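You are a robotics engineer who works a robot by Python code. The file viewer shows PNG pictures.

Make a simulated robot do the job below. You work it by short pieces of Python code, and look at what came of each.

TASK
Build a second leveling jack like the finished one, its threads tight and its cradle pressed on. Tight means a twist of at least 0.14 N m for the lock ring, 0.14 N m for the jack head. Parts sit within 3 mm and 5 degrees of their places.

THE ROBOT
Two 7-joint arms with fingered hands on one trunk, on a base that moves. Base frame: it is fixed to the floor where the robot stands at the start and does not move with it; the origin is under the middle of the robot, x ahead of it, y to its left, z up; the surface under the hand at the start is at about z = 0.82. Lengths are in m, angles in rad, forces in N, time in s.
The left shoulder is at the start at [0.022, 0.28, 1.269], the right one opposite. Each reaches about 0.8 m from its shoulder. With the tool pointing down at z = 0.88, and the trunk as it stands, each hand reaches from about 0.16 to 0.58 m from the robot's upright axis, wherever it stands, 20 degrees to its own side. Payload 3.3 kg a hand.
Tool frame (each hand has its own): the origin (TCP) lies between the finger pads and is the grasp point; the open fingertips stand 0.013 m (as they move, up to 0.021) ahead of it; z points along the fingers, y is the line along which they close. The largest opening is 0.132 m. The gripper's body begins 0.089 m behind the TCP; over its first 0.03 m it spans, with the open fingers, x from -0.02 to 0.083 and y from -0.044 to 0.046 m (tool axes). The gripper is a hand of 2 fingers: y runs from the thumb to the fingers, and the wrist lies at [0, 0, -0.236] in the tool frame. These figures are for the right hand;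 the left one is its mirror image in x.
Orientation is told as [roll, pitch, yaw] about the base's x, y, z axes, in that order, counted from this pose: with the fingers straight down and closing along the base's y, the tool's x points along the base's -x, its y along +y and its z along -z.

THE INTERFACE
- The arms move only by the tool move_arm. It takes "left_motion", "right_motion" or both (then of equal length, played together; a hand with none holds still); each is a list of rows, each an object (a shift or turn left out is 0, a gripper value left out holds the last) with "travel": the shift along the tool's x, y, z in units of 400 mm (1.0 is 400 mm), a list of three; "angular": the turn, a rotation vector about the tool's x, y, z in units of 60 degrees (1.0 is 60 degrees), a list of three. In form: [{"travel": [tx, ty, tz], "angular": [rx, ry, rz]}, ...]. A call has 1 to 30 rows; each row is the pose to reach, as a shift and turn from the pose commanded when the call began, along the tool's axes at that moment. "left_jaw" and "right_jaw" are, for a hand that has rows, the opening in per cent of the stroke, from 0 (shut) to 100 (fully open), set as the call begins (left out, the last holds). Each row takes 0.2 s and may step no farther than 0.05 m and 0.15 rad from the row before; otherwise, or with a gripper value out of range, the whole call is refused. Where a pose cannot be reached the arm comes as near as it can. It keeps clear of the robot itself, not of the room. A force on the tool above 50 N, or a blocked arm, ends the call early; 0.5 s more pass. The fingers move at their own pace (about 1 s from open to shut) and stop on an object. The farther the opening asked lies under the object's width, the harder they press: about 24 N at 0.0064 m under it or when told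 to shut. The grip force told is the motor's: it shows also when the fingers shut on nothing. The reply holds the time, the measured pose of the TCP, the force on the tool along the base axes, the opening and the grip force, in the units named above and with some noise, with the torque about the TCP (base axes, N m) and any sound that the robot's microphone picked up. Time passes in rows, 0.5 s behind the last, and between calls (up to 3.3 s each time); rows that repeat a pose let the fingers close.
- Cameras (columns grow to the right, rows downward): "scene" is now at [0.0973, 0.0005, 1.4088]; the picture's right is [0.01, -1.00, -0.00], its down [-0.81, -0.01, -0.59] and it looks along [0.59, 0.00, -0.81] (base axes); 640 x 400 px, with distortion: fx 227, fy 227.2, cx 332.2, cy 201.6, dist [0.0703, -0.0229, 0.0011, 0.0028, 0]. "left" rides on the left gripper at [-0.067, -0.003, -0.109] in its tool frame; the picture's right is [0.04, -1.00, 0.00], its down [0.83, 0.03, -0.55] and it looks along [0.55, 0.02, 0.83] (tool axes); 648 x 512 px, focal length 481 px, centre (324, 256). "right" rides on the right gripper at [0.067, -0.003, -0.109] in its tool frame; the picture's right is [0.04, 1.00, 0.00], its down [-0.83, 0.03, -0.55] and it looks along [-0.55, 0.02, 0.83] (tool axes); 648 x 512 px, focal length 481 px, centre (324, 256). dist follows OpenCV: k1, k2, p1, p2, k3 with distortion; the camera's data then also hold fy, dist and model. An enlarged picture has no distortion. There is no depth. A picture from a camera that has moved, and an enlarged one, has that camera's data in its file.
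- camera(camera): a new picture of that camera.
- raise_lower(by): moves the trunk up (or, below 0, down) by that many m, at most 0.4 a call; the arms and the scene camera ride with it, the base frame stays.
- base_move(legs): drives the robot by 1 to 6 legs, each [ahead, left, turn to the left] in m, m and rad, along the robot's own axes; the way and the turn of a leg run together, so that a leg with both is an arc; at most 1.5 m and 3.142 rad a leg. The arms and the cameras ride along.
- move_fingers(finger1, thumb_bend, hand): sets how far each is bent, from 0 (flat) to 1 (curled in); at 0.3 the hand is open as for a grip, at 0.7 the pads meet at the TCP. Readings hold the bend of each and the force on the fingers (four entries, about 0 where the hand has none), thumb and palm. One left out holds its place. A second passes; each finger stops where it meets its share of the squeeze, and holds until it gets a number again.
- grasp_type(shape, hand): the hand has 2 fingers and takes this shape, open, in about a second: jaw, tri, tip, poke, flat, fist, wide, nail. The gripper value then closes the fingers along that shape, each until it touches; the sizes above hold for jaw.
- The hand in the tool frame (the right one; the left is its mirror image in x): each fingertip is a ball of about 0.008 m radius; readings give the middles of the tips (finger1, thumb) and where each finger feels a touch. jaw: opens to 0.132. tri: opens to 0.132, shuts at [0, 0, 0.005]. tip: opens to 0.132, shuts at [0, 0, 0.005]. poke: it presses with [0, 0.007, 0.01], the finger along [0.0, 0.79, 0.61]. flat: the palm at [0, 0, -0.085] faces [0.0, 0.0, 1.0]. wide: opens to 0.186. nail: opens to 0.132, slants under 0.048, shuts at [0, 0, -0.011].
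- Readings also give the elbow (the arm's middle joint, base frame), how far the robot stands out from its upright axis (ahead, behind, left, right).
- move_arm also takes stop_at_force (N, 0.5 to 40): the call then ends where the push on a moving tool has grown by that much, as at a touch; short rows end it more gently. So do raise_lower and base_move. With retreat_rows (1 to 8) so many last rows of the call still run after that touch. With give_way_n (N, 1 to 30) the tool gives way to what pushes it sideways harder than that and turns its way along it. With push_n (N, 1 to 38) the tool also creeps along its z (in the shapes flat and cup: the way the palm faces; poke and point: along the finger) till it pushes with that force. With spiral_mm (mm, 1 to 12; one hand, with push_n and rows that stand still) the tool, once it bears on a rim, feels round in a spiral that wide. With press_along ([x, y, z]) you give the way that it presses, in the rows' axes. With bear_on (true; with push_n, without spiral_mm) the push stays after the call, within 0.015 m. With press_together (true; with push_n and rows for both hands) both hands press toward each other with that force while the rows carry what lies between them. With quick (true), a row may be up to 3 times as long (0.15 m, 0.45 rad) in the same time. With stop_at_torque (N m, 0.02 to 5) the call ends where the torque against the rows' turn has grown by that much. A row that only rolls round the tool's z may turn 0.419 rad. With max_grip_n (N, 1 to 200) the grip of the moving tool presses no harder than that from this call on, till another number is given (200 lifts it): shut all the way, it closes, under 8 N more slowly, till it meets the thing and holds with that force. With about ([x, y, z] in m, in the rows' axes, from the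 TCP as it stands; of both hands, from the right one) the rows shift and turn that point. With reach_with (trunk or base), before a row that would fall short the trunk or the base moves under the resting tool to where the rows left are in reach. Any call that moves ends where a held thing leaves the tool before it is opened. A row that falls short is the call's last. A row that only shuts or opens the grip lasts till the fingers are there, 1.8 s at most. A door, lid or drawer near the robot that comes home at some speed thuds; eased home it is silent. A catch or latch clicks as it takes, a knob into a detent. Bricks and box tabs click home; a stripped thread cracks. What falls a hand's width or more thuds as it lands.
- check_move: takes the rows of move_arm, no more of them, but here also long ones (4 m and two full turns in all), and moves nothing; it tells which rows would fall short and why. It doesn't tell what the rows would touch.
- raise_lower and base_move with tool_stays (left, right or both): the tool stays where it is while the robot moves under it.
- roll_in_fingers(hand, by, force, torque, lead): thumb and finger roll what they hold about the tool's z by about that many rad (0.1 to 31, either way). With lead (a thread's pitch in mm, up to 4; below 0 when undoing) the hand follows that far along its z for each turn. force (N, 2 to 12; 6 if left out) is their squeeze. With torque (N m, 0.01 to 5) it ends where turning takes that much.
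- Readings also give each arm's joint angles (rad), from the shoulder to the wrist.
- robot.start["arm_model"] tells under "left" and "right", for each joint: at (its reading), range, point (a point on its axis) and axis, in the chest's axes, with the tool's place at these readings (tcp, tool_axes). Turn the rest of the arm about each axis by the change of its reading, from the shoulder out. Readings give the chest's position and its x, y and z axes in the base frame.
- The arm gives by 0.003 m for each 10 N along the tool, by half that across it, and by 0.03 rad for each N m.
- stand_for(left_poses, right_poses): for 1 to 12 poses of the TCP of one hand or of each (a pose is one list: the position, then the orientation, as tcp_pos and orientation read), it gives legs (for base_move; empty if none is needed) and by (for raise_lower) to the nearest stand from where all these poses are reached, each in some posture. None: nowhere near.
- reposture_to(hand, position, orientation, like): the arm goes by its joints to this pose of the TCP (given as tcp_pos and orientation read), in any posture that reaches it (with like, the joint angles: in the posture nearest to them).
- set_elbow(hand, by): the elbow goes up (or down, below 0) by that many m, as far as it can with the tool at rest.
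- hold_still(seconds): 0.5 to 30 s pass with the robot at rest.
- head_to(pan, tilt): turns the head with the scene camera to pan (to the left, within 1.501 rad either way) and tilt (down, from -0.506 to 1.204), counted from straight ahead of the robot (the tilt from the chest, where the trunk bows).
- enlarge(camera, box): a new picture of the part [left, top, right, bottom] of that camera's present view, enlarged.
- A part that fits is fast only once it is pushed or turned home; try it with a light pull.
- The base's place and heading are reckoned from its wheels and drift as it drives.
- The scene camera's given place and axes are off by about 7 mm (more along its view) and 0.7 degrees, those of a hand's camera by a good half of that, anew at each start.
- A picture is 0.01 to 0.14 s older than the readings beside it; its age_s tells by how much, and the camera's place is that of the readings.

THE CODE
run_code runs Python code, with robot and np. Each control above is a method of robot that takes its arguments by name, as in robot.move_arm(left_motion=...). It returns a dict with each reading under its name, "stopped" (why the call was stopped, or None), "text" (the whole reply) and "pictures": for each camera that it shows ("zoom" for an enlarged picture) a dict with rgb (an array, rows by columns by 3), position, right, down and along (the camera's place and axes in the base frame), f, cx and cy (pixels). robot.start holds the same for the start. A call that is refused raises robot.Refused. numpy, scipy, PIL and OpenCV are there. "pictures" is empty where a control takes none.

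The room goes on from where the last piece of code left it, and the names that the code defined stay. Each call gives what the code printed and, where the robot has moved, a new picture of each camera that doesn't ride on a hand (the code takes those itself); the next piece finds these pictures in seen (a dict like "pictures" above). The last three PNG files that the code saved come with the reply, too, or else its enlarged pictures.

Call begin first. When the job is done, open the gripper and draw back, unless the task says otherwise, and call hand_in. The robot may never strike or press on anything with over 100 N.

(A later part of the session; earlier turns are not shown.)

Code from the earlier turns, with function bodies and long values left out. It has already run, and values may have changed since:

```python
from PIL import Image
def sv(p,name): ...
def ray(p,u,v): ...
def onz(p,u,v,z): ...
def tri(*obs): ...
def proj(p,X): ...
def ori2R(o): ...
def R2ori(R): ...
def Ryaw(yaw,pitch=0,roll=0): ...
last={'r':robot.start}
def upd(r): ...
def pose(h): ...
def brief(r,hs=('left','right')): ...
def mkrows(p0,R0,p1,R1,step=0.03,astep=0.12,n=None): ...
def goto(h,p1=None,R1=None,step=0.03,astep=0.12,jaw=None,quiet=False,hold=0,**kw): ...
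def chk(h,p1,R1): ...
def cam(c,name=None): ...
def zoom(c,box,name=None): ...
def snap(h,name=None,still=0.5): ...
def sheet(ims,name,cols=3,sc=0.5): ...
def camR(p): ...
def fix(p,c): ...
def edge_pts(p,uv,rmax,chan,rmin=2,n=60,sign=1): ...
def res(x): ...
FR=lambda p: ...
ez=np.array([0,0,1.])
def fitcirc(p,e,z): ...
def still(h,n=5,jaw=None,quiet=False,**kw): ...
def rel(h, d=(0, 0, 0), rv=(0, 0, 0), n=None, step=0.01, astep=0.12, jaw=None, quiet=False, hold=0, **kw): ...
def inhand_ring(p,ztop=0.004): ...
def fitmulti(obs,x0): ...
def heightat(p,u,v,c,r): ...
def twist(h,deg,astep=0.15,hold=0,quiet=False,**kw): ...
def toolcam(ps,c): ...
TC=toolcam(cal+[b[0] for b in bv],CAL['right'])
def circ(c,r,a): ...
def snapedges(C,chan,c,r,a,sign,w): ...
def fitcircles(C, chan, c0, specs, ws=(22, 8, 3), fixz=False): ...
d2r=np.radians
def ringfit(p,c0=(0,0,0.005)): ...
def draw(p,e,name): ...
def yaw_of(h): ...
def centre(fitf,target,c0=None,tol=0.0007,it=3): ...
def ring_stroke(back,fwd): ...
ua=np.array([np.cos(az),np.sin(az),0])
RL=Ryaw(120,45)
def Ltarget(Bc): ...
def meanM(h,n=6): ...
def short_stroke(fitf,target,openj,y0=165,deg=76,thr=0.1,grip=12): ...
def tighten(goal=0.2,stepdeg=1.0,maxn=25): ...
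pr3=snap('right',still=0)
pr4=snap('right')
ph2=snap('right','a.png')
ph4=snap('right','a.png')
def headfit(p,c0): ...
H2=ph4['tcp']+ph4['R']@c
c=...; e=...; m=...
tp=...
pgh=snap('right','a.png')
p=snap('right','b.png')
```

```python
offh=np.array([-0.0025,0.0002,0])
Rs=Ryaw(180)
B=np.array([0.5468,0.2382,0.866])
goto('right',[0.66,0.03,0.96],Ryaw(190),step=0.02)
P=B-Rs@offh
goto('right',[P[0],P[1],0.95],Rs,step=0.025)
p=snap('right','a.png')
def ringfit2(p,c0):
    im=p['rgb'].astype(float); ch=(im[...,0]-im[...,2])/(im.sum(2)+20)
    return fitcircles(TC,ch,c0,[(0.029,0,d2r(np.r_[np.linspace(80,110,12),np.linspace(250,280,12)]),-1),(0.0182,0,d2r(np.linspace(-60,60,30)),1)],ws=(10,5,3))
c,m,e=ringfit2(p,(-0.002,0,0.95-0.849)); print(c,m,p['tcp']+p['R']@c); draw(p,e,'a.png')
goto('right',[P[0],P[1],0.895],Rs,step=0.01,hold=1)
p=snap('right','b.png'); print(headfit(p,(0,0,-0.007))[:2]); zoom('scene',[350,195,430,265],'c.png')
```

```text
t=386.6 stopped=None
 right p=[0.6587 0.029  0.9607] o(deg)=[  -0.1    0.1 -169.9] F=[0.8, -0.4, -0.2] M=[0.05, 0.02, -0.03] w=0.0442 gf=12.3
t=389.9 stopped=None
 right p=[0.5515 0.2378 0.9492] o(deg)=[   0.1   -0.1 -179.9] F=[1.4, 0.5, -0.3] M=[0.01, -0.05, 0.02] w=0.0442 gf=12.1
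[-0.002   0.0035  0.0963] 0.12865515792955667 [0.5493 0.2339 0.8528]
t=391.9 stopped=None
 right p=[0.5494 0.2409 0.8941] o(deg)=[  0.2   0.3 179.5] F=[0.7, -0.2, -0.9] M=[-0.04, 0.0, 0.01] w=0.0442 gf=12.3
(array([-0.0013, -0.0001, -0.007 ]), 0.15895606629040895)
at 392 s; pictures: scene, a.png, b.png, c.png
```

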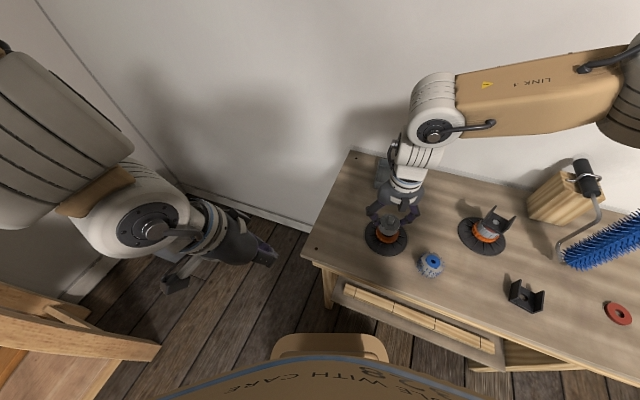

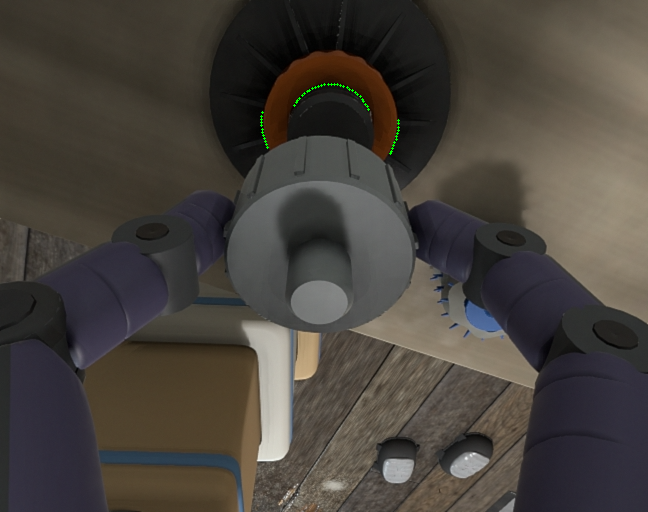

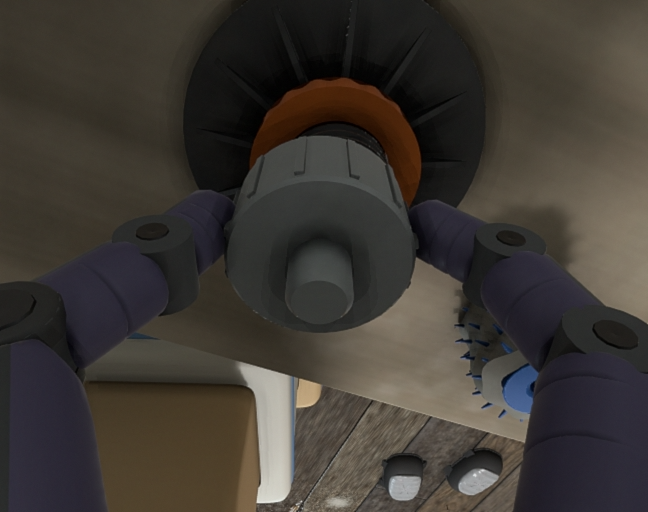

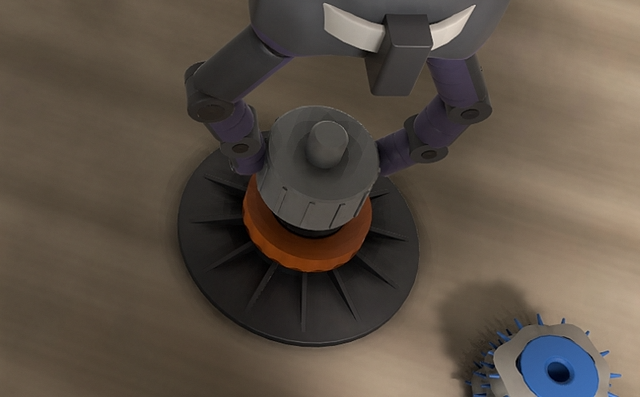

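```python
def flangefit(p,xy=(0,0),ws=(25,8,3),fixz=True,R=0.056):
    im=p['rgb'].astype(float); ch=im.mean(2)+2*(im[...,0]-im[...,2])
    return fitcircles(TC,ch,(xy[0],xy[1],p['tcp'][2]-0.823),[(R,0,d2r(np.r_[np.linspace(35,105,25),np.linspace(-105,-35,25)]),1)],ws=ws,fixz=fixz)
for q in (pr3,pr4):
    print('ref',flangefit(q)[:2],flangefit(q,fixz=False)[:2],ringfit(q,(0,0,0.001))[:2])
c,m,e=flangefit(p,(0,0.004)); print(c,m,flangefit(p,(0,0.004),fixz=False)[:2]); draw(p,e,'a.png')
def ringfit3(p,xy):
    im=p['rgb'].astype(float); ch=(im[...,0]-im[...,2])/(im.sum(2)+20)
    return fitcircles(TC,ch,(xy[0],xy[1],p['tcp'][2]-0.849),[(0.029,0,d2r(np.r_[np.linspace(75,95,10),np.linspace(265,285,10)]),-1),(0.0182,0,d2r(np.linspace(-35,35,20)),1)],ws=(8,4,3),fixz=True)
c2,m,e=ringfit3(p,c[:2]); print(c2,m); draw(p,e,'b.png')
```

```text
ref (array([0.0032, 0.0009, 0.0261]), 0.3785326978015535) (array([0.0027, 0.0009, 0.0238]), 0.05253384144204842) (array([0.0012, 0.0009, 0.0002]), 0.06678582021748744)
ref (array([0.0038, 0.0013, 0.0262]), 0.3830943906421233) (array([0.0031, 0.0011, 0.0232]), 0.04514510837351493) (array([ 0.0016,  0.0011, -0.0004]), 0.07470800620625398)
[0.0011 0.0046 0.0712] 0.5034462230135219 (array([0.0007, 0.0046, 0.0678]), 0.06564161126360046)
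[-0.0008  0.0048  0.0452] 0.14813222953452554
at 392 s; pictures: a.png, b.png
```

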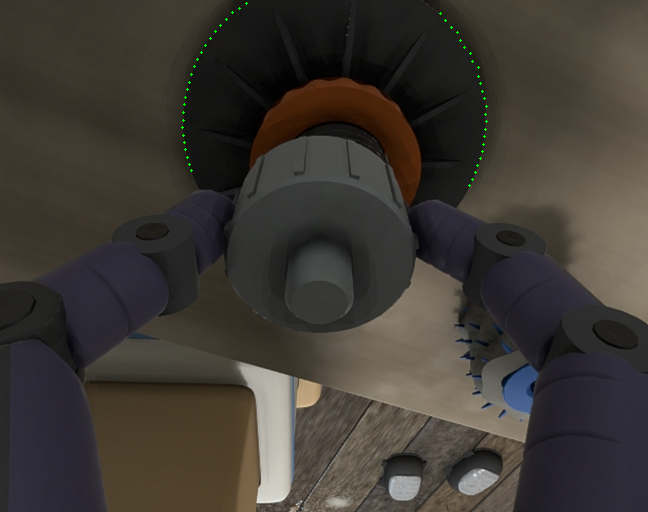

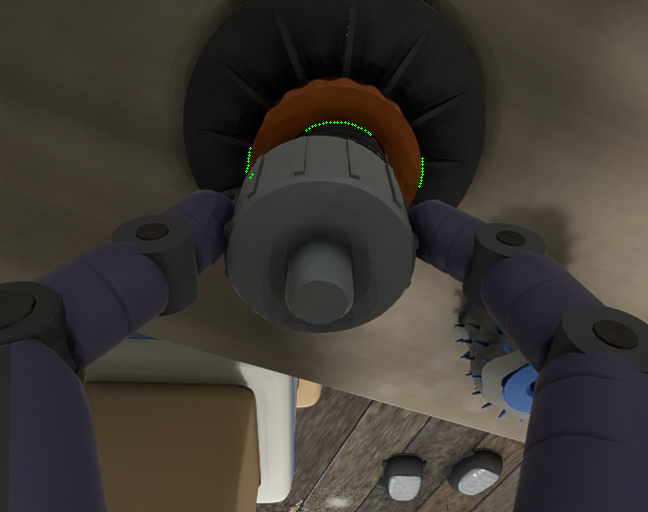

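```python
rel('right',p['R']@np.array([0.0012,0.0046,0.004]),n=3,hold=2)
p=snap('right'); c=flangefit(p,(0,0),fixz=False)[0]; c2,m,e=ringfit3(p,(c[0]-0.0015,c[1])); print(c,c2,m)
d=np.array([(c[0]-0.0015+c2[0])/2+0.002,c[1]-0.0001,0]); print('d',d)
if np.abs(d).max()>0.0005: rel('right',p['R']@d,n=2,hold=2)
r=rel('right',(0,0,-0.014),step=0.001,stop_at_force=3)
p=snap('right','a.png'); print(headfit(p,(0,0,-0.007))[:2],flangefit(p,(0,0),fixz=False)[:2]); zoom('scene',[365,210,410,250],'c.png'); brief(last['r'],('right',))
```

```text
t=393.4 stopped=None
 right p=[0.5482 0.236  0.8911] o(deg)=[  0.1   0.3 179.5] F=[-0.5, 0.7, -0.6] M=[-0.01, -0.03, -0.01] w=0.0442 gf=12.4
[0.     0.0005 0.0638] [-0.0019  0.0006  0.0422] 0.09291322668101426
d [0.0003 0.0004 0.    ]
t=395.6 stopped=stopped in row 6 (right hand): the force on the tool changed by as much as was asked; the commanded pose now lies on the row's line, as far along as the tool got
 right p=[0.5502 0.2345 0.8869] o(deg)=[  0.2   0.3 179.5] F=[-0.2, -0.3, 1.4] M=[-0.02, 0.02, 0.0] w=0.0441 gf=12.2
(array([ 0.0007,  0.0001, -0.0094]), 0.1712980289325615) (array([-0.0021,  0.0003,  0.0606]), 0.04069722414188487)
t=396.1 stopped=None
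 right p=[0.5501 0.2345 0.8869] o(deg)=[  0.2   0.3 179.5] F=[0.4, 0.5, 1.6] M=[-0.05, -0.03, -0.04] w=0.0441 gf=12.5
at 396 s; pictures: scene, a.png, c.png
```

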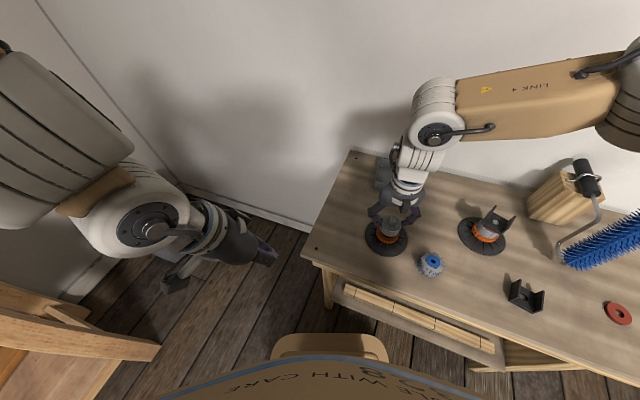

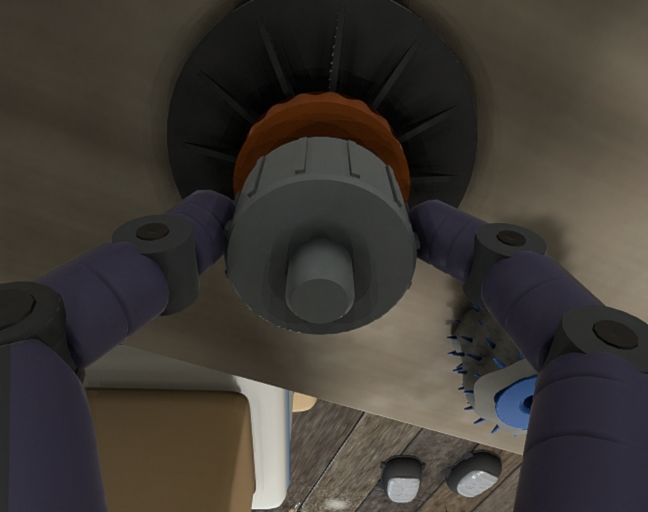

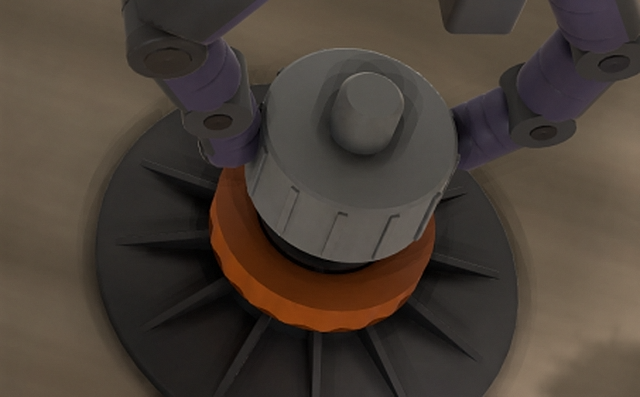

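```python
goto('left',[0.52,0.44,0.95],Ryaw(95,45),jaw=100)
goto('left',[0.54,0.35,0.88],Ryaw(93,48),step=0.02,hold=2)
pl=snap('left','a.png'); uv=proj(pl,[0.548,0.236,0.865]); zl=zoom('left',[uv[0]-110,uv[1]-100,uv[0]+110,uv[1]+100]); Image.fromarray(zl['rgb'][::-1,::-1]).save('b.png')
```

```text
t=399.0 stopped=None
 left p=[0.5196 0.4395 0.9492] o(deg)=[-0.1 45.1 95.3] F=[-0.4, 0.2, 0.0] M=[-0.02, 0.01, 0.02] w=0.1310 gf=0.1
t=401.4 stopped=None
 left p=[0.5385 0.3481 0.8802] o(deg)=[-0.1 47.6 92.9] F=[0.6, -0.1, 0.2] M=[0.0, 0.0, -0.02] w=0.1310 gf=0.0
at 402 s; pictures: scene, a.png, b.png
```

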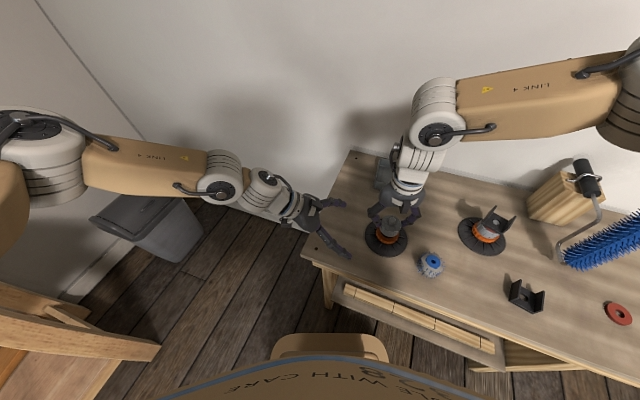

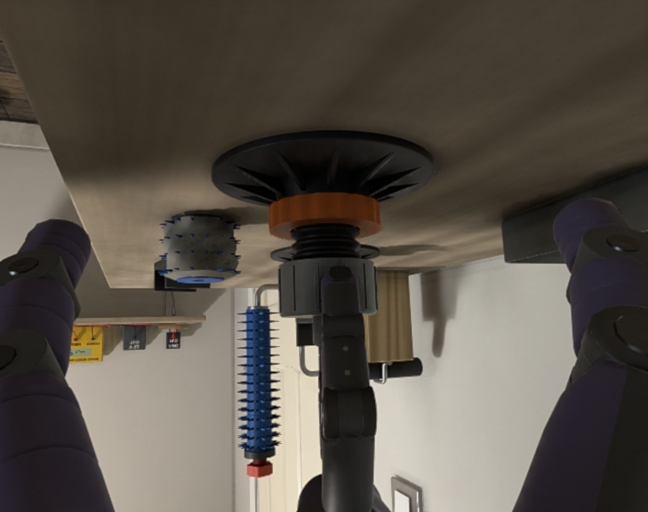

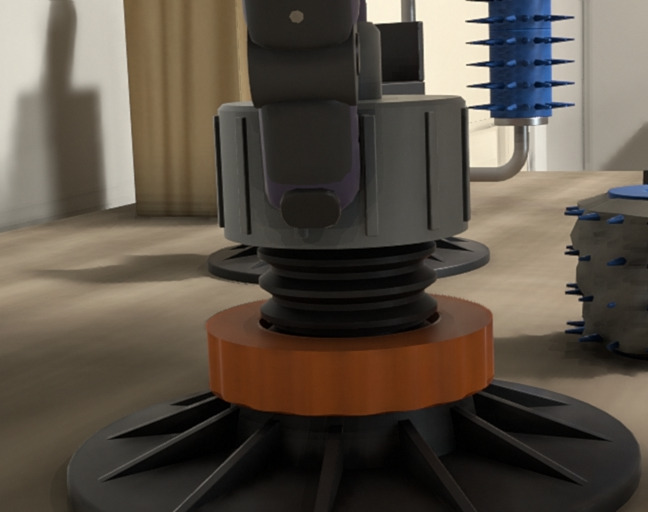

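```python
def side(box=(214,160,434,340)):
    return zoom('left',box)['rgb'][::-1,::-1].copy()
still('right',4,push_n=4)
ims=[side()]
for i in range(3):
    r=twist('right',85,astep=0.15,push_n=4,stop_at_torque=0.1,about=[-0.003,0,0])
    ims.append(side())
    if r['stopped']:break
sheet(ims,'a.png',2,0.8); p=snap('right','b.png',still=0)
```

```text
t=402.9 stopped=None
 right p=[0.5493 0.2356 0.887 ] o(deg)=[  0.1   0.3 179.5] F=[-1.4, 0.5, 2.5] M=[0.03, 0.03, 0.01] w=0.0439 gf=11.6
  tips [[-0.0007, 0.0299, 0.0046], [0.0001, -0.029, 0.0037]] [11.5, 0.1, 0.0, 0.0, 11.3, 0.0]
t=405.4 stopped=None
 right p=[0.5479 0.2325 0.8853] o(deg)=[-0.1 -0.1 94.9] F=[-0.9, -0.9, 2.6] M=[0.03, 0.03, 0.04] w=0.0439 gf=11.4
t=407.8 stopped=None
 right p=[0.5447 0.2349 0.8857] o(deg)=[ 0.  -0.1  9.8] F=[0.9, 0.4, 2.7] M=[-0.02, -0.01, 0.02] w=0.0439 gf=12.2
t=410.2 stopped=None
 right p=[0.5468 0.2378 0.883 ] o(deg)=[  0.1  -0.1 -75.3] F=[-0.2, 0.5, 4.0] M=[-0.02, 0.03, 0.04] w=0.0439 gf=11.8
at 410 s; pictures: scene, a.png, b.png
```

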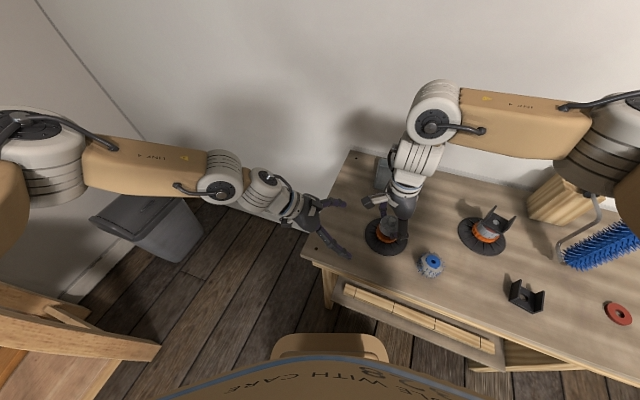

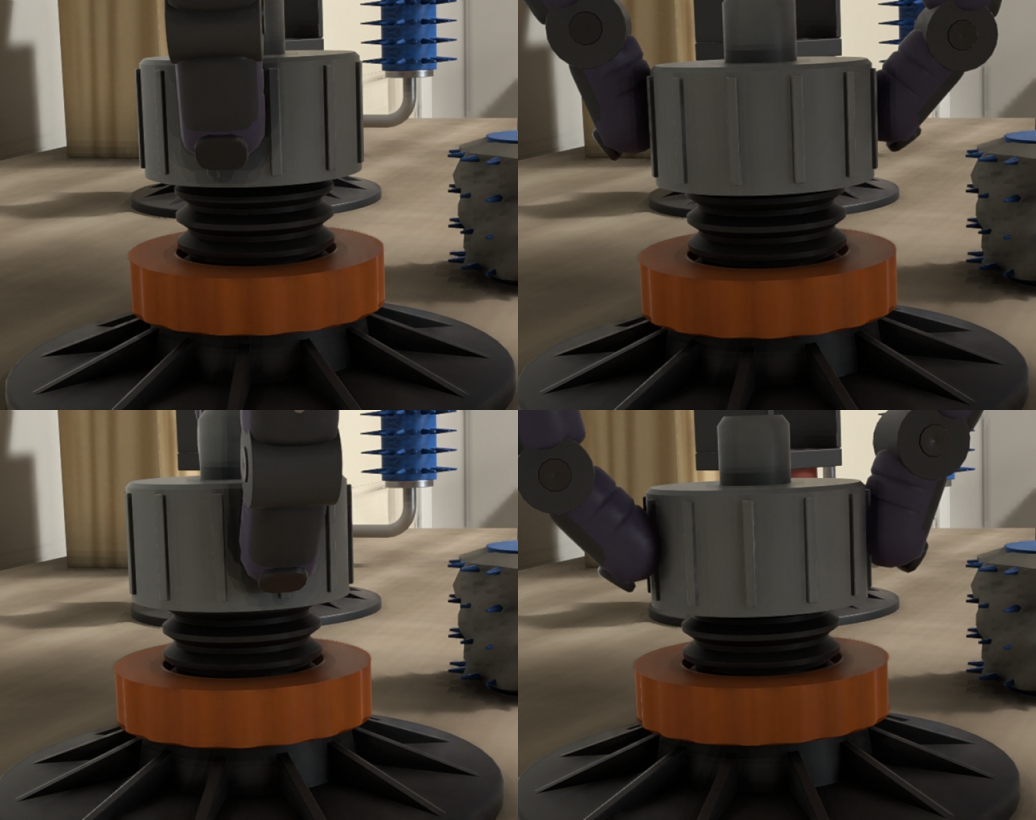

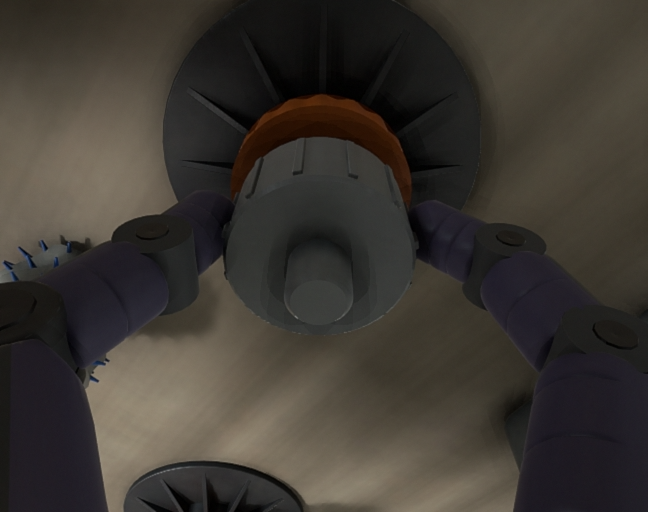

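```python
zwant={'z':0.884}
def axisfit(p,c0):
    c,m,e=flangefit(p,(0.0015,0),ws=(20,8,3),fixz=False)
    return np.array([c[0]-0.0015,c[1],p['tcp'][2]-zwant['z']]),m,e
def head_stroke(fwd,y0=190):
    still('right',5,jaw=50,quiet=True)
    y=yaw_of('right'); 
    twist('right',y-y0,astep=0.35,quiet=True)
    p,c=centre(axisfit,(0,0,0))
    r=still('right',5,jaw=0,max_grip_n=12,quiet=True); z0=r['right_tcp_pos'][2]
    r=twist('right',fwd,astep=0.2,push_n=3,stop_at_torque=0.1)
    print('  z',z0,'->',r['right_tcp_pos'][2]); zwant['z']-=0.0045*fwd/360
    return r
ims=[]
for i in range(3):
    r=head_stroke(270); ims.append(side())
    if r['stopped']: break
sheet(ims,'a.png',3,0.7); p=snap('right','b.png',still=0)
```

```text
seen [ 0.0027  0.0038 -0.0031] 0.06 world [0.549  0.2355 0.884 ]
  seen [ 0.0002 -0.0001  0.0007] 0.05 world [0.5493 0.2347 0.884 ]
  seen [-0.0001 -0.0001  0.0003] 0.06 world [0.5493 0.2346 0.884 ]
t=426.9 stopped=None
 right p=[0.5502 0.235  0.8807] o(deg)=[  0.4  -0.1 -80.3] F=[-0.6, 0.4, 1.6] M=[0.03, 0.06, -0.01] w=0.0433 gf=11.8
  z 0.8845 -> 0.8807
  seen [ 0.0017  0.0016 -0.0008] 0.05 world [0.5509 0.2343 0.8806]
  seen [ 0.0005  0.0002 -0.0008] 0.04 world [0.5523 0.2335 0.8806]
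  seen [ 0.0001  0.     -0.0004] 0.05 world [0.5511 0.2333 0.8806]
t=442.5 stopped=None
 right p=[0.5536 0.2324 0.876 ] o(deg)=[  0.   -0.3 -80. ] F=[-0.2, 0.2, 2.1] M=[0.01, 0.03, 0.04] w=0.0437 gf=11.9
  z 0.8799 -> 0.876
  seen [ 0.001   0.0012 -0.003 ] 0.05 world [0.5531 0.2325 0.8773]
  seen [0.0004 0.     0.0009] 0.05 world [0.5533 0.2323 0.8773]
  seen [0.0001 0.0001 0.0005] 0.07 world [0.5534 0.2323 0.8773]
t=458.3 stopped=None
 right p=[0.5538 0.2327 0.8738] o(deg)=[  0.1  -0.1 -80.4] F=[-0.4, 0.3, 1.6] M=[0.02, 0.03, 0.0] w=0.0438 gf=12.1
  z 0.8783 -> 0.8738
at 458 s; pictures: scene, a.png, b.png
```

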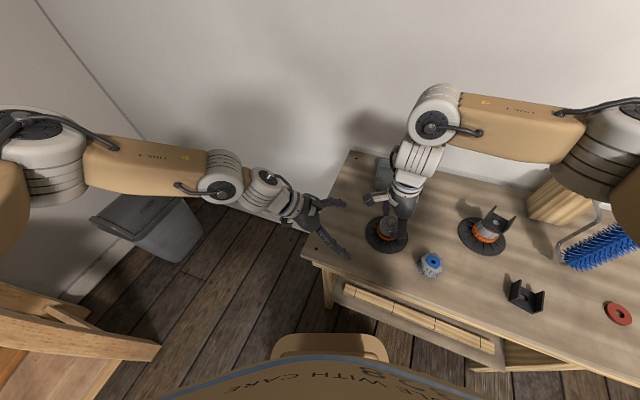

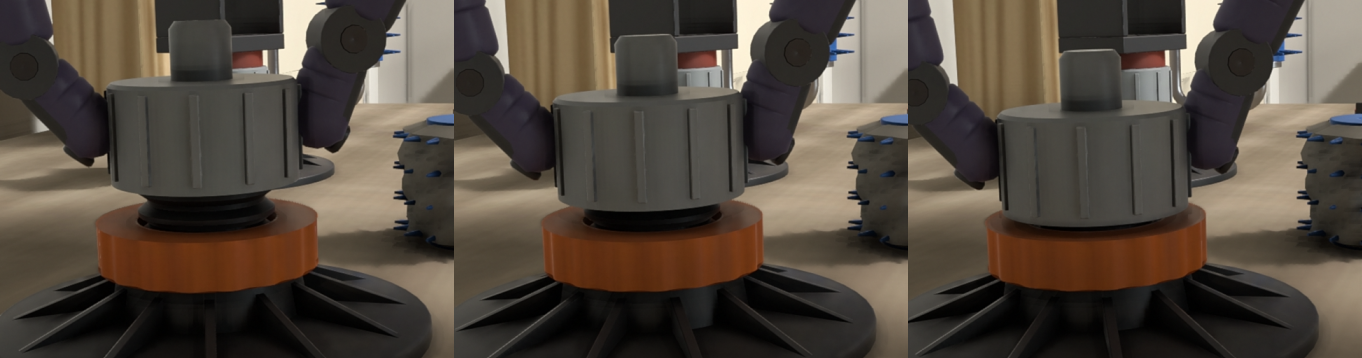

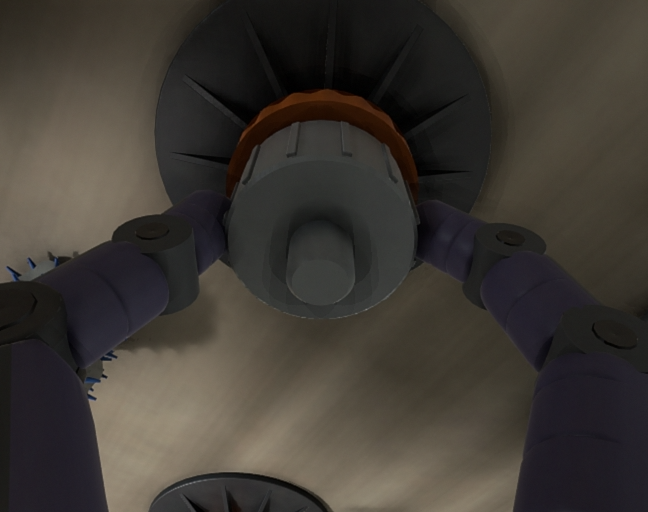

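```python
still('right',5,jaw=50,quiet=True)
twist('right',yaw_of('right')-165,astep=0.35,quiet=True)
p,c=centre(axisfit,(0,0,0))
Bc=p['tcp']+p['R']@c; TL=Ltarget(Bc)+[0,0,0.005]; print(Bc,TL)
goto('left',TL+0.09*ua+0.07*ez,RL,jaw=0,hold=4)
still('left',20)
goto('left',TL+0.02*ua+0.025*ez,RL,step=0.015,stop_at_force=5)
goto('left',TL+0.009*ez,RL,step=0.005,stop_at_force=4)
r=rel('left',(0,0,-0.016),step=0.0012,stop_at_force=3)
dnL=(pose('left')[1].T@(-ez)).tolist()
if r['stopped']: r=still('left',8,push_n=12,press_along=dnL,bear_on=True)
pl=snap('left','a.png'); zoom('scene',[345,200,425,270],'b.png'); pr=snap('right','c.png',still=0); brief(last['r'])
```

```text
seen [ 0.0026  0.0004 -0.0011] 0.09 world [0.5559 0.2319 0.8739]
  seen [0.0001 0.0002 0.0008] 0.05 world [0.5558 0.2322 0.8739]
  seen [-0.0006 -0.0005 -0.0001] 0.06 world [0.5561 0.2314 0.8739]
[0.5561 0.2314 0.8739] [0.5284 0.2745 0.8402]
t=468.6 stopped=None
 left p=[0.4824 0.353  0.912 ] o(deg)=[  0.2  45.  120.1] F=[0.5, 0.3, 0.0] M=[-0.01, -0.02, 0.0] w=0.0904 gf=0.1
t=473.1 stopped=None
 left p=[0.4825 0.353  0.912 ] o(deg)=[  0.2  45.  120.1] F=[0.5, -0.2, -0.9] M=[-0.02, 0.02, 0.0] w=0.0109 gf=0.2
  tips [[-0.0003, 0.0039, 0.0046], [0.0002, -0.0233, 0.0045]] [0.1, 0.0, 0.0, 0.1, 0.1, 0.0]
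t=476.9 stopped=None
 left p=[0.519  0.2901 0.8639] o(deg)=[  0.3  45.  120.1] F=[0.2, -0.1, 0.0] M=[0.04, -0.01, 0.03] w=0.0000 gf=24.0
t=478.4 stopped=None
 left p=[0.5275 0.276  0.8501] o(deg)=[ -0.5  45.2 119.6] F=[0.5, 0.0, 0.3] M=[0.03, 0.01, -0.03] w=0.0000 gf=24.0
t=480.8 stopped=stopped in row 10 (left hand): the force on the tool changed by as much as was asked; the commanded pose now lies on the row's line, as far along as the tool got
 left p=[0.528  0.2769 0.8413] o(deg)=[ -0.4  45.2 119.7] F=[-0.5, 0.1, 0.5] M=[-0.02, -0.03, 0.01] w=0.0000 gf=23.6
t=482.6 stopped=None
 left p=[0.5284 0.2757 0.8419] o(deg)=[ -0.4  45.7 119.9] F=[-1.7, 2.1, 12.1] M=[-0.01, -0.04, -0.01] w=0.0000 gf=23.4
  tips [[-0.0003, 0.0039, 0.0046], [0.0005, -0.006, 0.0041]] [0.0, 0.0, 0.0, 0.1, 0.0, 0.1]
t=483.1 stopped=None
 left p=[0.5284 0.2757 0.8419] o(deg)=[ -0.4  45.7 119.9] F=[-1.4, 1.2, 11.9] M=[-0.1, -0.01, 0.0] w=0.0000 gf=23.5
 right p=[0.555  0.2307 0.8748] o(deg)=[ -0.2   0.  165. ] F=[0.8, -0.6, 1.1] M=[0.01, 0.0, 0.01] w=0.0658 gf=0.0
at 483 s; pictures: scene, a.png, b.png, c.png
```

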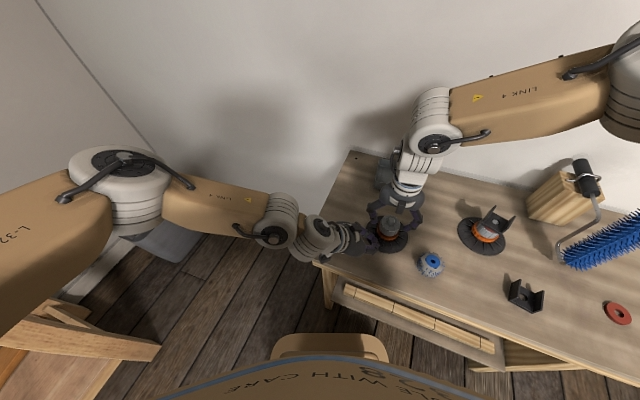

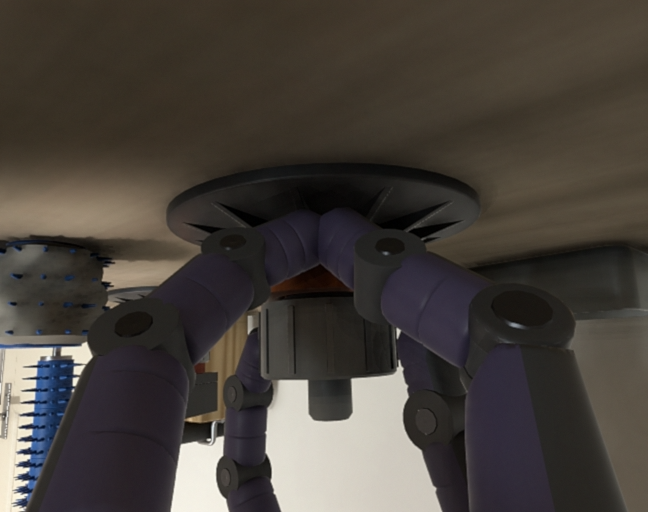

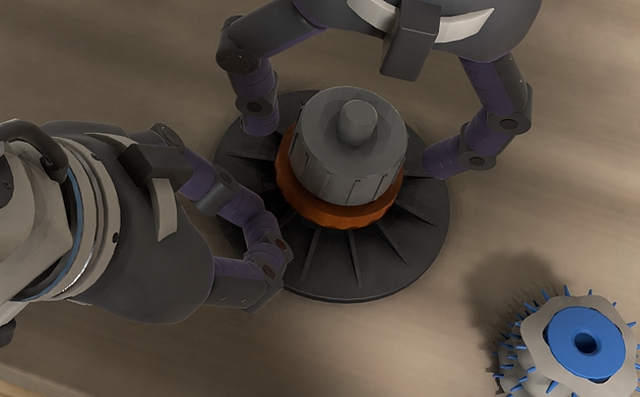

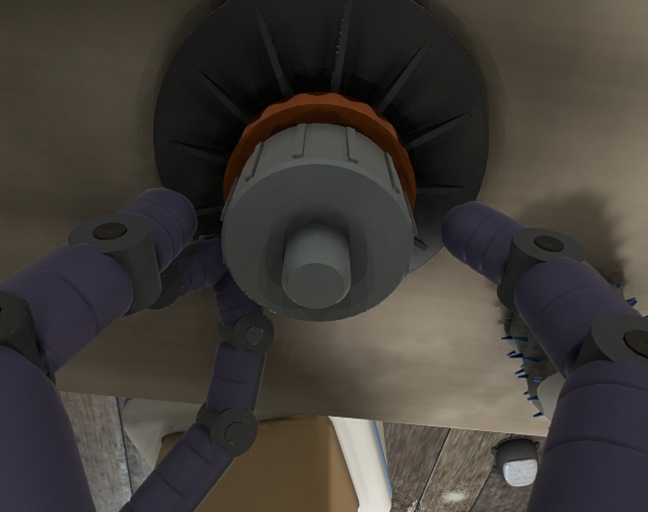

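```python
zwant['z']=0.873
still('right',5,jaw=0,max_grip_n=12,quiet=True)
r=twist('right',76,astep=0.045,push_n=2,stop_at_torque=0.1)
for i in range(4):
    if r['stopped']: break
    zwant['z']-=0.001
    r=short_stroke(axisfit,(0,0,0),50)
print('after',meanM('right',4)); brief(last['r'])
zoom('scene',[345,200,425,270],'b.png'); pr=snap('right','c.png',still=0); pl=snap('left','a.png',still=0)
```

```text
t=491.7 stopped=None
 right p=[0.5557 0.2305 0.8715] o(deg)=[ 0.1 -0.2 89. ] F=[-0.1, -2.4, 3.6] M=[-0.04, -0.01, 0.01] w=0.0435 gf=12.3
  seen [-0.0004 -0.0004 -0.0013] 0.05 world [0.556  0.2311 0.872 ]
  seen [-0.0003 -0.0002 -0.0002] 0.06 world [0.5559 0.2308 0.872 ]
t=505.2 stopped=stopped in row 23 (right hand): the torque grew by the amount asked; the commanded pose is now the measured one
 right p=[0.5557 0.2293 0.8708] o(deg)=[ -0.1  -0.2 108.8] F=[0.1, -1.2, -0.5] M=[0.0, -0.01, 0.03] w=0.0438 gf=11.7
  left F [-1.1, 1.3, 11.9]
after (array([-0.01  ,  0.0025,  0.0125]), array([-0.0225, -1.3725, -0.04  ]))
t=507.2 stopped=None
 left p=[0.5289 0.2758 0.8417] o(deg)=[ -0.5  45.7 119.8] F=[-0.9, 1.4, 12.5] M=[-0.03, -0.05, 0.01] w=0.0000 gf=24.2
 right p=[0.5557 0.2292 0.8709] o(deg)=[ -0.1  -0.2 108.7] F=[-0.3, -1.6, -0.2] M=[0.0, 0.02, 0.03] w=0.0437 gf=11.4
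at 507 s; pictures: scene, b.png, c.png, a.png
```

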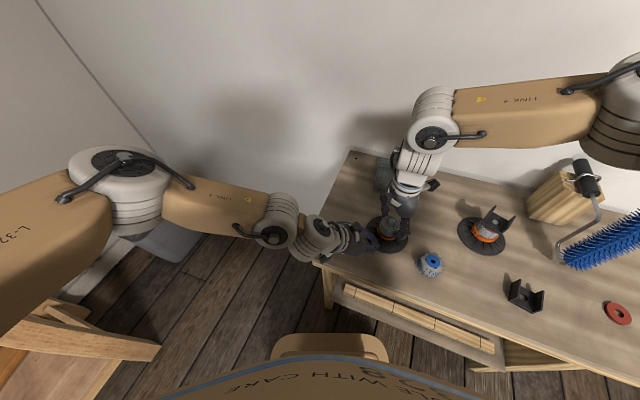

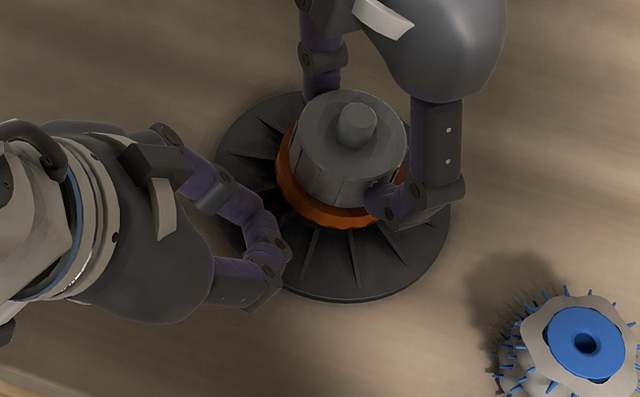

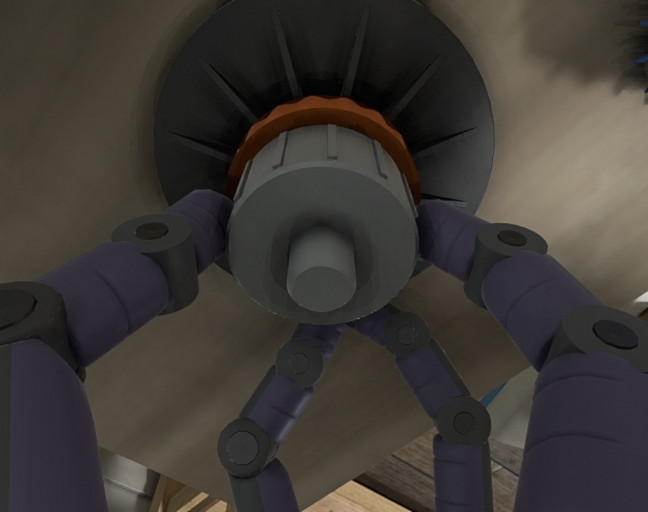

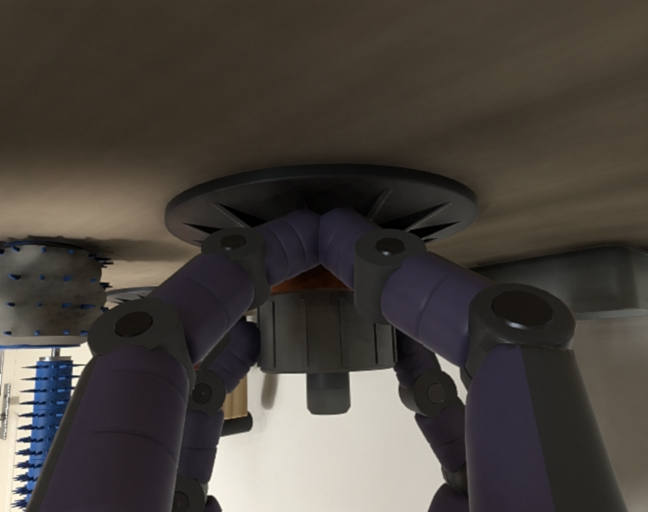

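```python
tighten(0.215,1.0,18)
zoom('scene',[345,200,425,270],'b.png'); pr2=snap('right',still=0)
sheet([q['rgb'][60:330,180:470] for q in (pr,pr2)],'a.png',2,1.6)
```

```text
0 107.8 [0.09, 0.08, 0.09, 0.1] 0.09 [-0.48, -2.72, 0.64] [-1.21, 1.7, 12.16] []
1 106.6 [0.11, 0.12, 0.11, 0.1] 0.11 [-0.55, -2.46, 0.81] [-1.08, 1.96, 11.86] []
2 105.8 [0.14, 0.15, 0.11, 0.12] 0.13 [-0.75, -2.55, -0.06] [-0.96, 1.96, 11.73] []
3 104.5 [0.13, 0.15, 0.08, 0.11] 0.118 [-0.2, -2.37, -0.18] [-0.33, 2.09, 11.99] []
4 103.8 [0.13, 0.16, 0.11, 0.1] 0.125 [-0.65, -2.87, 1.0] [-0.68, 2.26, 11.75] []
5 102.5 [0.17, 0.07, 0.09, 0.07] 0.1 [-0.38, -2.57, 0.95] [-0.24, 2.52, 11.84] []
6 101.8 [0.12, 0.11, 0.06, 0.11] 0.1 [-0.36, -2.56, 0.28] [0.2, 3.36, 11.45] []
7 100.7 [0.12, 0.13, 0.1, 0.13] 0.12 [-1.11, -3.06, 0.81] [0.85, 2.93, 11.27] []
8 99.8 [0.11, 0.11, 0.13, 0.07] 0.105 [-0.9, -3.2, 0.88] [0.74, 3.46, 11.83] []
9 99.1 [0.17, 0.14, 0.1, 0.15] 0.14 [-1.25, -3.84, 0.6] [1.61, 3.45, 11.44] []
10 97.5 [0.17, 0.16, 0.1, 0.11] 0.135 [-0.92, -3.45, -0.26] [1.01, 3.37, 11.82] []
11 96.8 [0.15, 0.11, 0.17, 0.19] 0.155 [-1.87, -3.5, -0.2] [1.0, 3.36, 11.24] []
12 95.6 [0.18, 0.16, 0.15, 0.16] 0.162 [-2.27, -3.18, 0.98] [2.35, 3.49, 10.99] []
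13 94.8 [0.17, 0.16, 0.19, 0.12] 0.16 [-1.83, -3.32, 1.03] [1.57, 3.44, 11.76] []
14 93.6 [0.17, 0.2, 0.2, 0.15] 0.18 [-1.49, -4.81, 0.5] [1.69, 4.14, 12.85] []
15 92.7 [0.16, 0.16, 0.17, 0.16] 0.162 [-1.35, -3.15, 1.43] [1.85, 3.31, 12.16] []
16 91.8 [0.16, 0.18, 0.19, 0.18] 0.178 [-1.71, -4.95, 1.22] [1.29, 4.7, 12.74] []
17 90.7 [0.19, 0.21, 0.21, 0.21] 0.205 [-1.54, -4.99, 0.93] [0.97, 5.13, 13.02] []
at 544 s; pictures: scene, b.png, a.png
```

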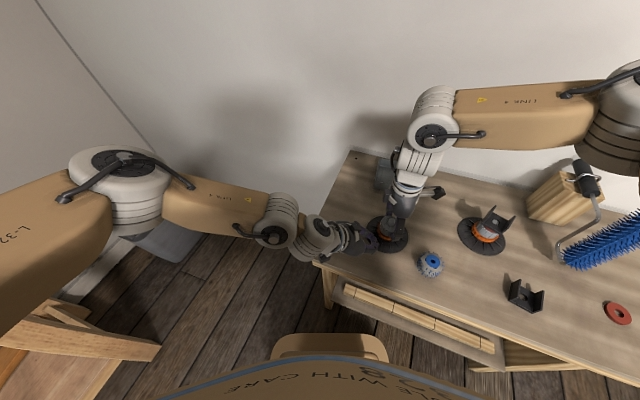

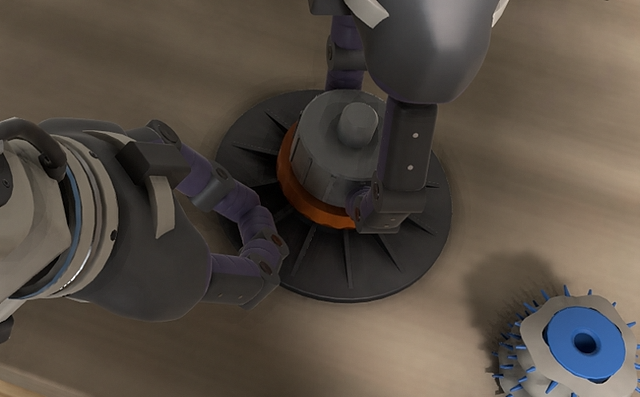

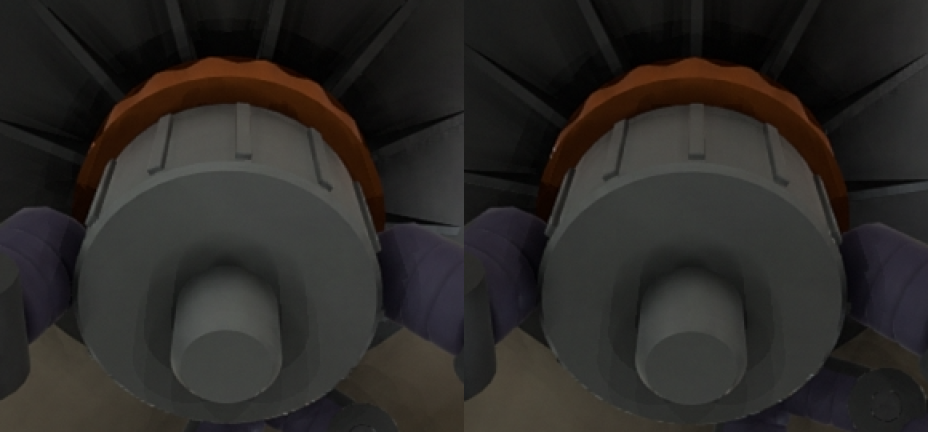

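```python
still('right',5,jaw=50,quiet=True)
twist('right',yaw_of('right')-135,astep=0.25,quiet=True)
rel('left',(0,0,0.008),step=0.003,quiet=True,hold=2)
zwant['z']=0.871
p,c=centre(axisfit,(0,0,0))
Bc=p['tcp']+p['R']@c; TL=Ltarget(Bc)+[0,0,0.005]
goto('left',TL+0.007*ez,RL,step=0.003,stop_at_force=4)
r=rel('left',(0,0,-0.014),step=0.0012,stop_at_force=3)
r=still('left',10,push_n=20,press_along=dnL,bear_on=True)
p,c=centre(axisfit,(0,0,0))
print('free',meanM('right',4))
still('right',5,jaw=0,max_grip_n=14)
pr=snap('right',still=0); s1=zoom('scene',[345,200,425,270])['rgb']
tighten(0.22,1.0,12)
s2=zoom('scene',[345,200,425,270])['rgb']; pr2=snap('right',still=0)
sheet([q['rgb'][60:330,180:470] for q in (pr,pr2)],'a.png',2,1.6); sheet([s1,s2],'b.png',2,1)
```

```text
seen [ 0.0005  0.0015 -0.0002] 0.06 world [0.5562 0.229  0.871 ]
  seen [ 0.0001  0.0003 -0.0004] 0.06 world [0.5552 0.2289 0.871 ]
t=551.4 stopped=None
 left p=[0.5293 0.2724 0.8474] o(deg)=[  0.1  44.9 120.2] F=[-0.2, 0.8, -1.2] M=[-0.02, 0.04, -0.03] w=0.0000 gf=24.5
t=553.2 stopped=stopped in row 6 (left hand): the force on the tool changed by as much as was asked; the commanded pose now lies on the row's line, as far along as the tool got
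 left p=[0.5291 0.2721 0.843 ] o(deg)=[  0.2  44.9 120.2] F=[-0.8, -0.8, 1.2] M=[-0.01, -0.01, 0.01] w=0.0000 gf=24.3
t=555.3 stopped=None
 left p=[0.5293 0.2716 0.8425] o(deg)=[  0.3  45.6 120.3] F=[-1.6, 3.1, 20.0] M=[-0.08, -0.05, -0.01] w=0.0000 gf=23.6
  tips [[-0.0003, 0.0034, 0.0048], [0.0005, -0.006, 0.0041]] [0.0, 0.1, 0.1, 0.0, 0.0, 0.1]
  seen [0.0017 0.0006 0.001 ] 0.07 world [0.5563 0.2272 0.871 ]
  seen [-0.0003 -0.0002 -0.0007] 0.06 world [0.557  0.2279 0.871 ]
  seen [ 0.    -0.    -0.001] 0.06 world [0.5563 0.2273 0.871 ]
free (array([-0.01  , -0.0125,  0.0025]), array([-0.    , -0.0025,  0.025 ]))
t=563.2 stopped=None
 right p=[0.5554 0.2284 0.8705] o(deg)=[  0.    0.1 134.6] F=[-0.1, 0.5, -0.2] M=[0.03, 0.0, 0.04] w=0.0431 gf=14.2
  tips [[0.0, 0.0288, 0.0057], [0.0001, -0.0302, 0.0031]] [13.5, 0.0, 0.1, 0.0, 13.5, 0.1]
0 133.7 [0.1, 0.09, 0.09, 0.05] 0.082 [-0.36, -0.46, -0.05] [-1.47, 2.63, 19.85] []
1 132.7 [0.1, 0.09, 0.05, 0.07] 0.078 [0.33, -2.4, 0.09] [-1.09, 2.44, 19.26] []
2 131.9 [0.1, 0.05, 0.07, 0.04] 0.065 [-0.31, -2.0, -0.27] [0.15, 2.03, 19.15] []
3 130.7 [0.16, 0.2, 0.15, 0.17] 0.17 [-0.38, -2.83, -0.15] [-0.58, 2.36, 19.2] []
4 130.1 [0.17, 0.19, 0.19, 0.19] 0.185 [-0.36, -3.74, 0.08] [-0.47, 2.44, 19.39] []
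5 128.9 [0.16, 0.19, 0.16, 0.17] 0.17 [-0.43, -3.24, -0.34] [-0.59, 2.1, 19.04] []
6 128.1 [0.2, 0.18, 0.23, 0.23] 0.21 [-1.46, -3.93, 0.79] [0.27, 2.3, 18.84] []
7 127.0 [0.22, 0.18, 0.16, 0.14] 0.175 [-1.65, -3.34, 0.24] [0.51, 2.57, 18.5] []
8 125.8 [0.22, 0.15, 0.13, 0.15] 0.162 [-1.45, -3.54, 0.36] [0.98, 3.99, 19.14] []
9 124.8 [0.16, 0.15, 0.16, 0.14] 0.152 [-1.97, -4.16, 0.48] [0.76, 2.82, 18.79] []
10 123.9 [0.15, 0.18, 0.13, 0.14] 0.15 [-1.8, -3.63, 0.18] [1.14, 4.07, 18.72] []
11 122.8 [0.16, 0.17, 0.12, 0.14] 0.148 [-1.87, -3.91, 0.18] [1.35, 4.3, 20.16] []
at 588 s; pictures: scene, a.png, b.png
```

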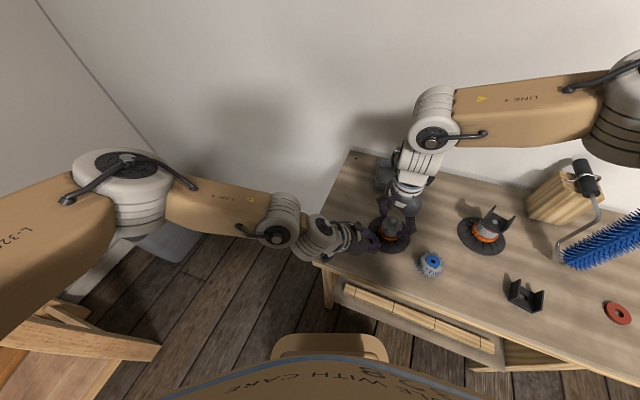

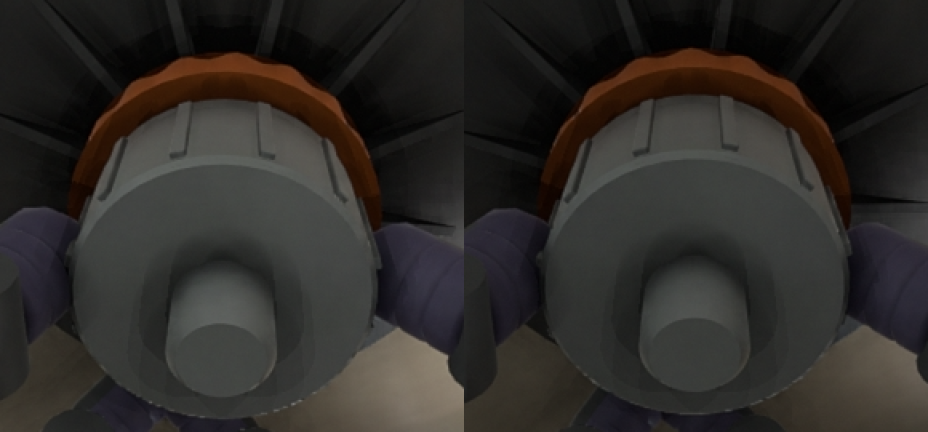

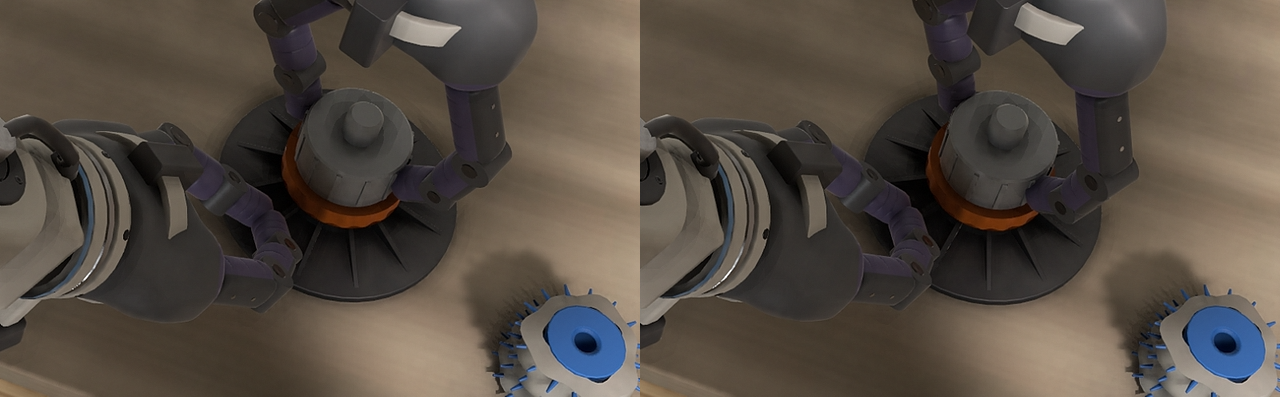

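```python
still('right',5,jaw=50,quiet=True)
twist('right',yaw_of('right')-130,astep=0.25,quiet=True)
rel('left',(0,0,0.01),step=0.003,quiet=True)
rel('left',0.04*ua+0.015*ez,step=0.01,quiet=True)
still('left',14,jaw=45)
p,c=centre(axisfit,(0,0,0))
Bc=p['tcp']+p['R']@c
tips=np.array(last['r']['left_fingertips']); print(tips)
TL2=np.array([Bc[0],Bc[1],0.824+0.008+0.005])+0.028*ua-RL@tips.mean(0)
goto('left',TL2+0.01*ua+0.018*ez,RL,step=0.008,stop_at_force=4)
goto('left',TL2+0.009*ez,RL,step=0.004,stop_at_force=4)
pl=snap('left','a.png'); zoom('scene',[345,200,425,270],'b.png'); pr=snap('right','c.png',still=0)
```

```text
t=597.6 stopped=None
 left p=[0.5073 0.3065 0.8585] o(deg)=[  0.2  44.9 120.2] F=[-0.5, 1.7, -0.2] M=[-0.01, 0.0, -0.04] w=0.0596 gf=0.0
  tips [[-0.0008, 0.038, 0.0048], [-0.0002, -0.0383, 0.0058]] [0.0, 0.0, 0.1, 0.1, 0.0, 0.0]
  seen [0.0012 0.0025 0.0007] 0.08 world [0.5551 0.2256 0.871 ]
  seen [-0.0004  0.0001 -0.0013] 0.06 world [0.5544 0.2249 0.871 ]
  seen [-0.0002  0.0001  0.0013] 0.07 world [0.5548 0.2241 0.871 ]
[[-0.0008  0.038   0.0048]
 [-0.0002 -0.0383  0.0058]]
t=604.2 stopped=None
 left p=[0.5349 0.2606 0.8583] o(deg)=[  0.2  44.9 120.2] F=[0.0, 0.0, -1.3] M=[0.02, -0.01, 0.0] w=0.0596 gf=0.0
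t=605.4 stopped=None
 left p=[0.5386 0.2503 0.8505] o(deg)=[ -0.4  45.  119.8] F=[0.0, -0.1, 0.3] M=[-0.01, -0.05, 0.03] w=0.0596 gf=0.0
at 606 s; pictures: scene, a.png, b.png, c.png
```

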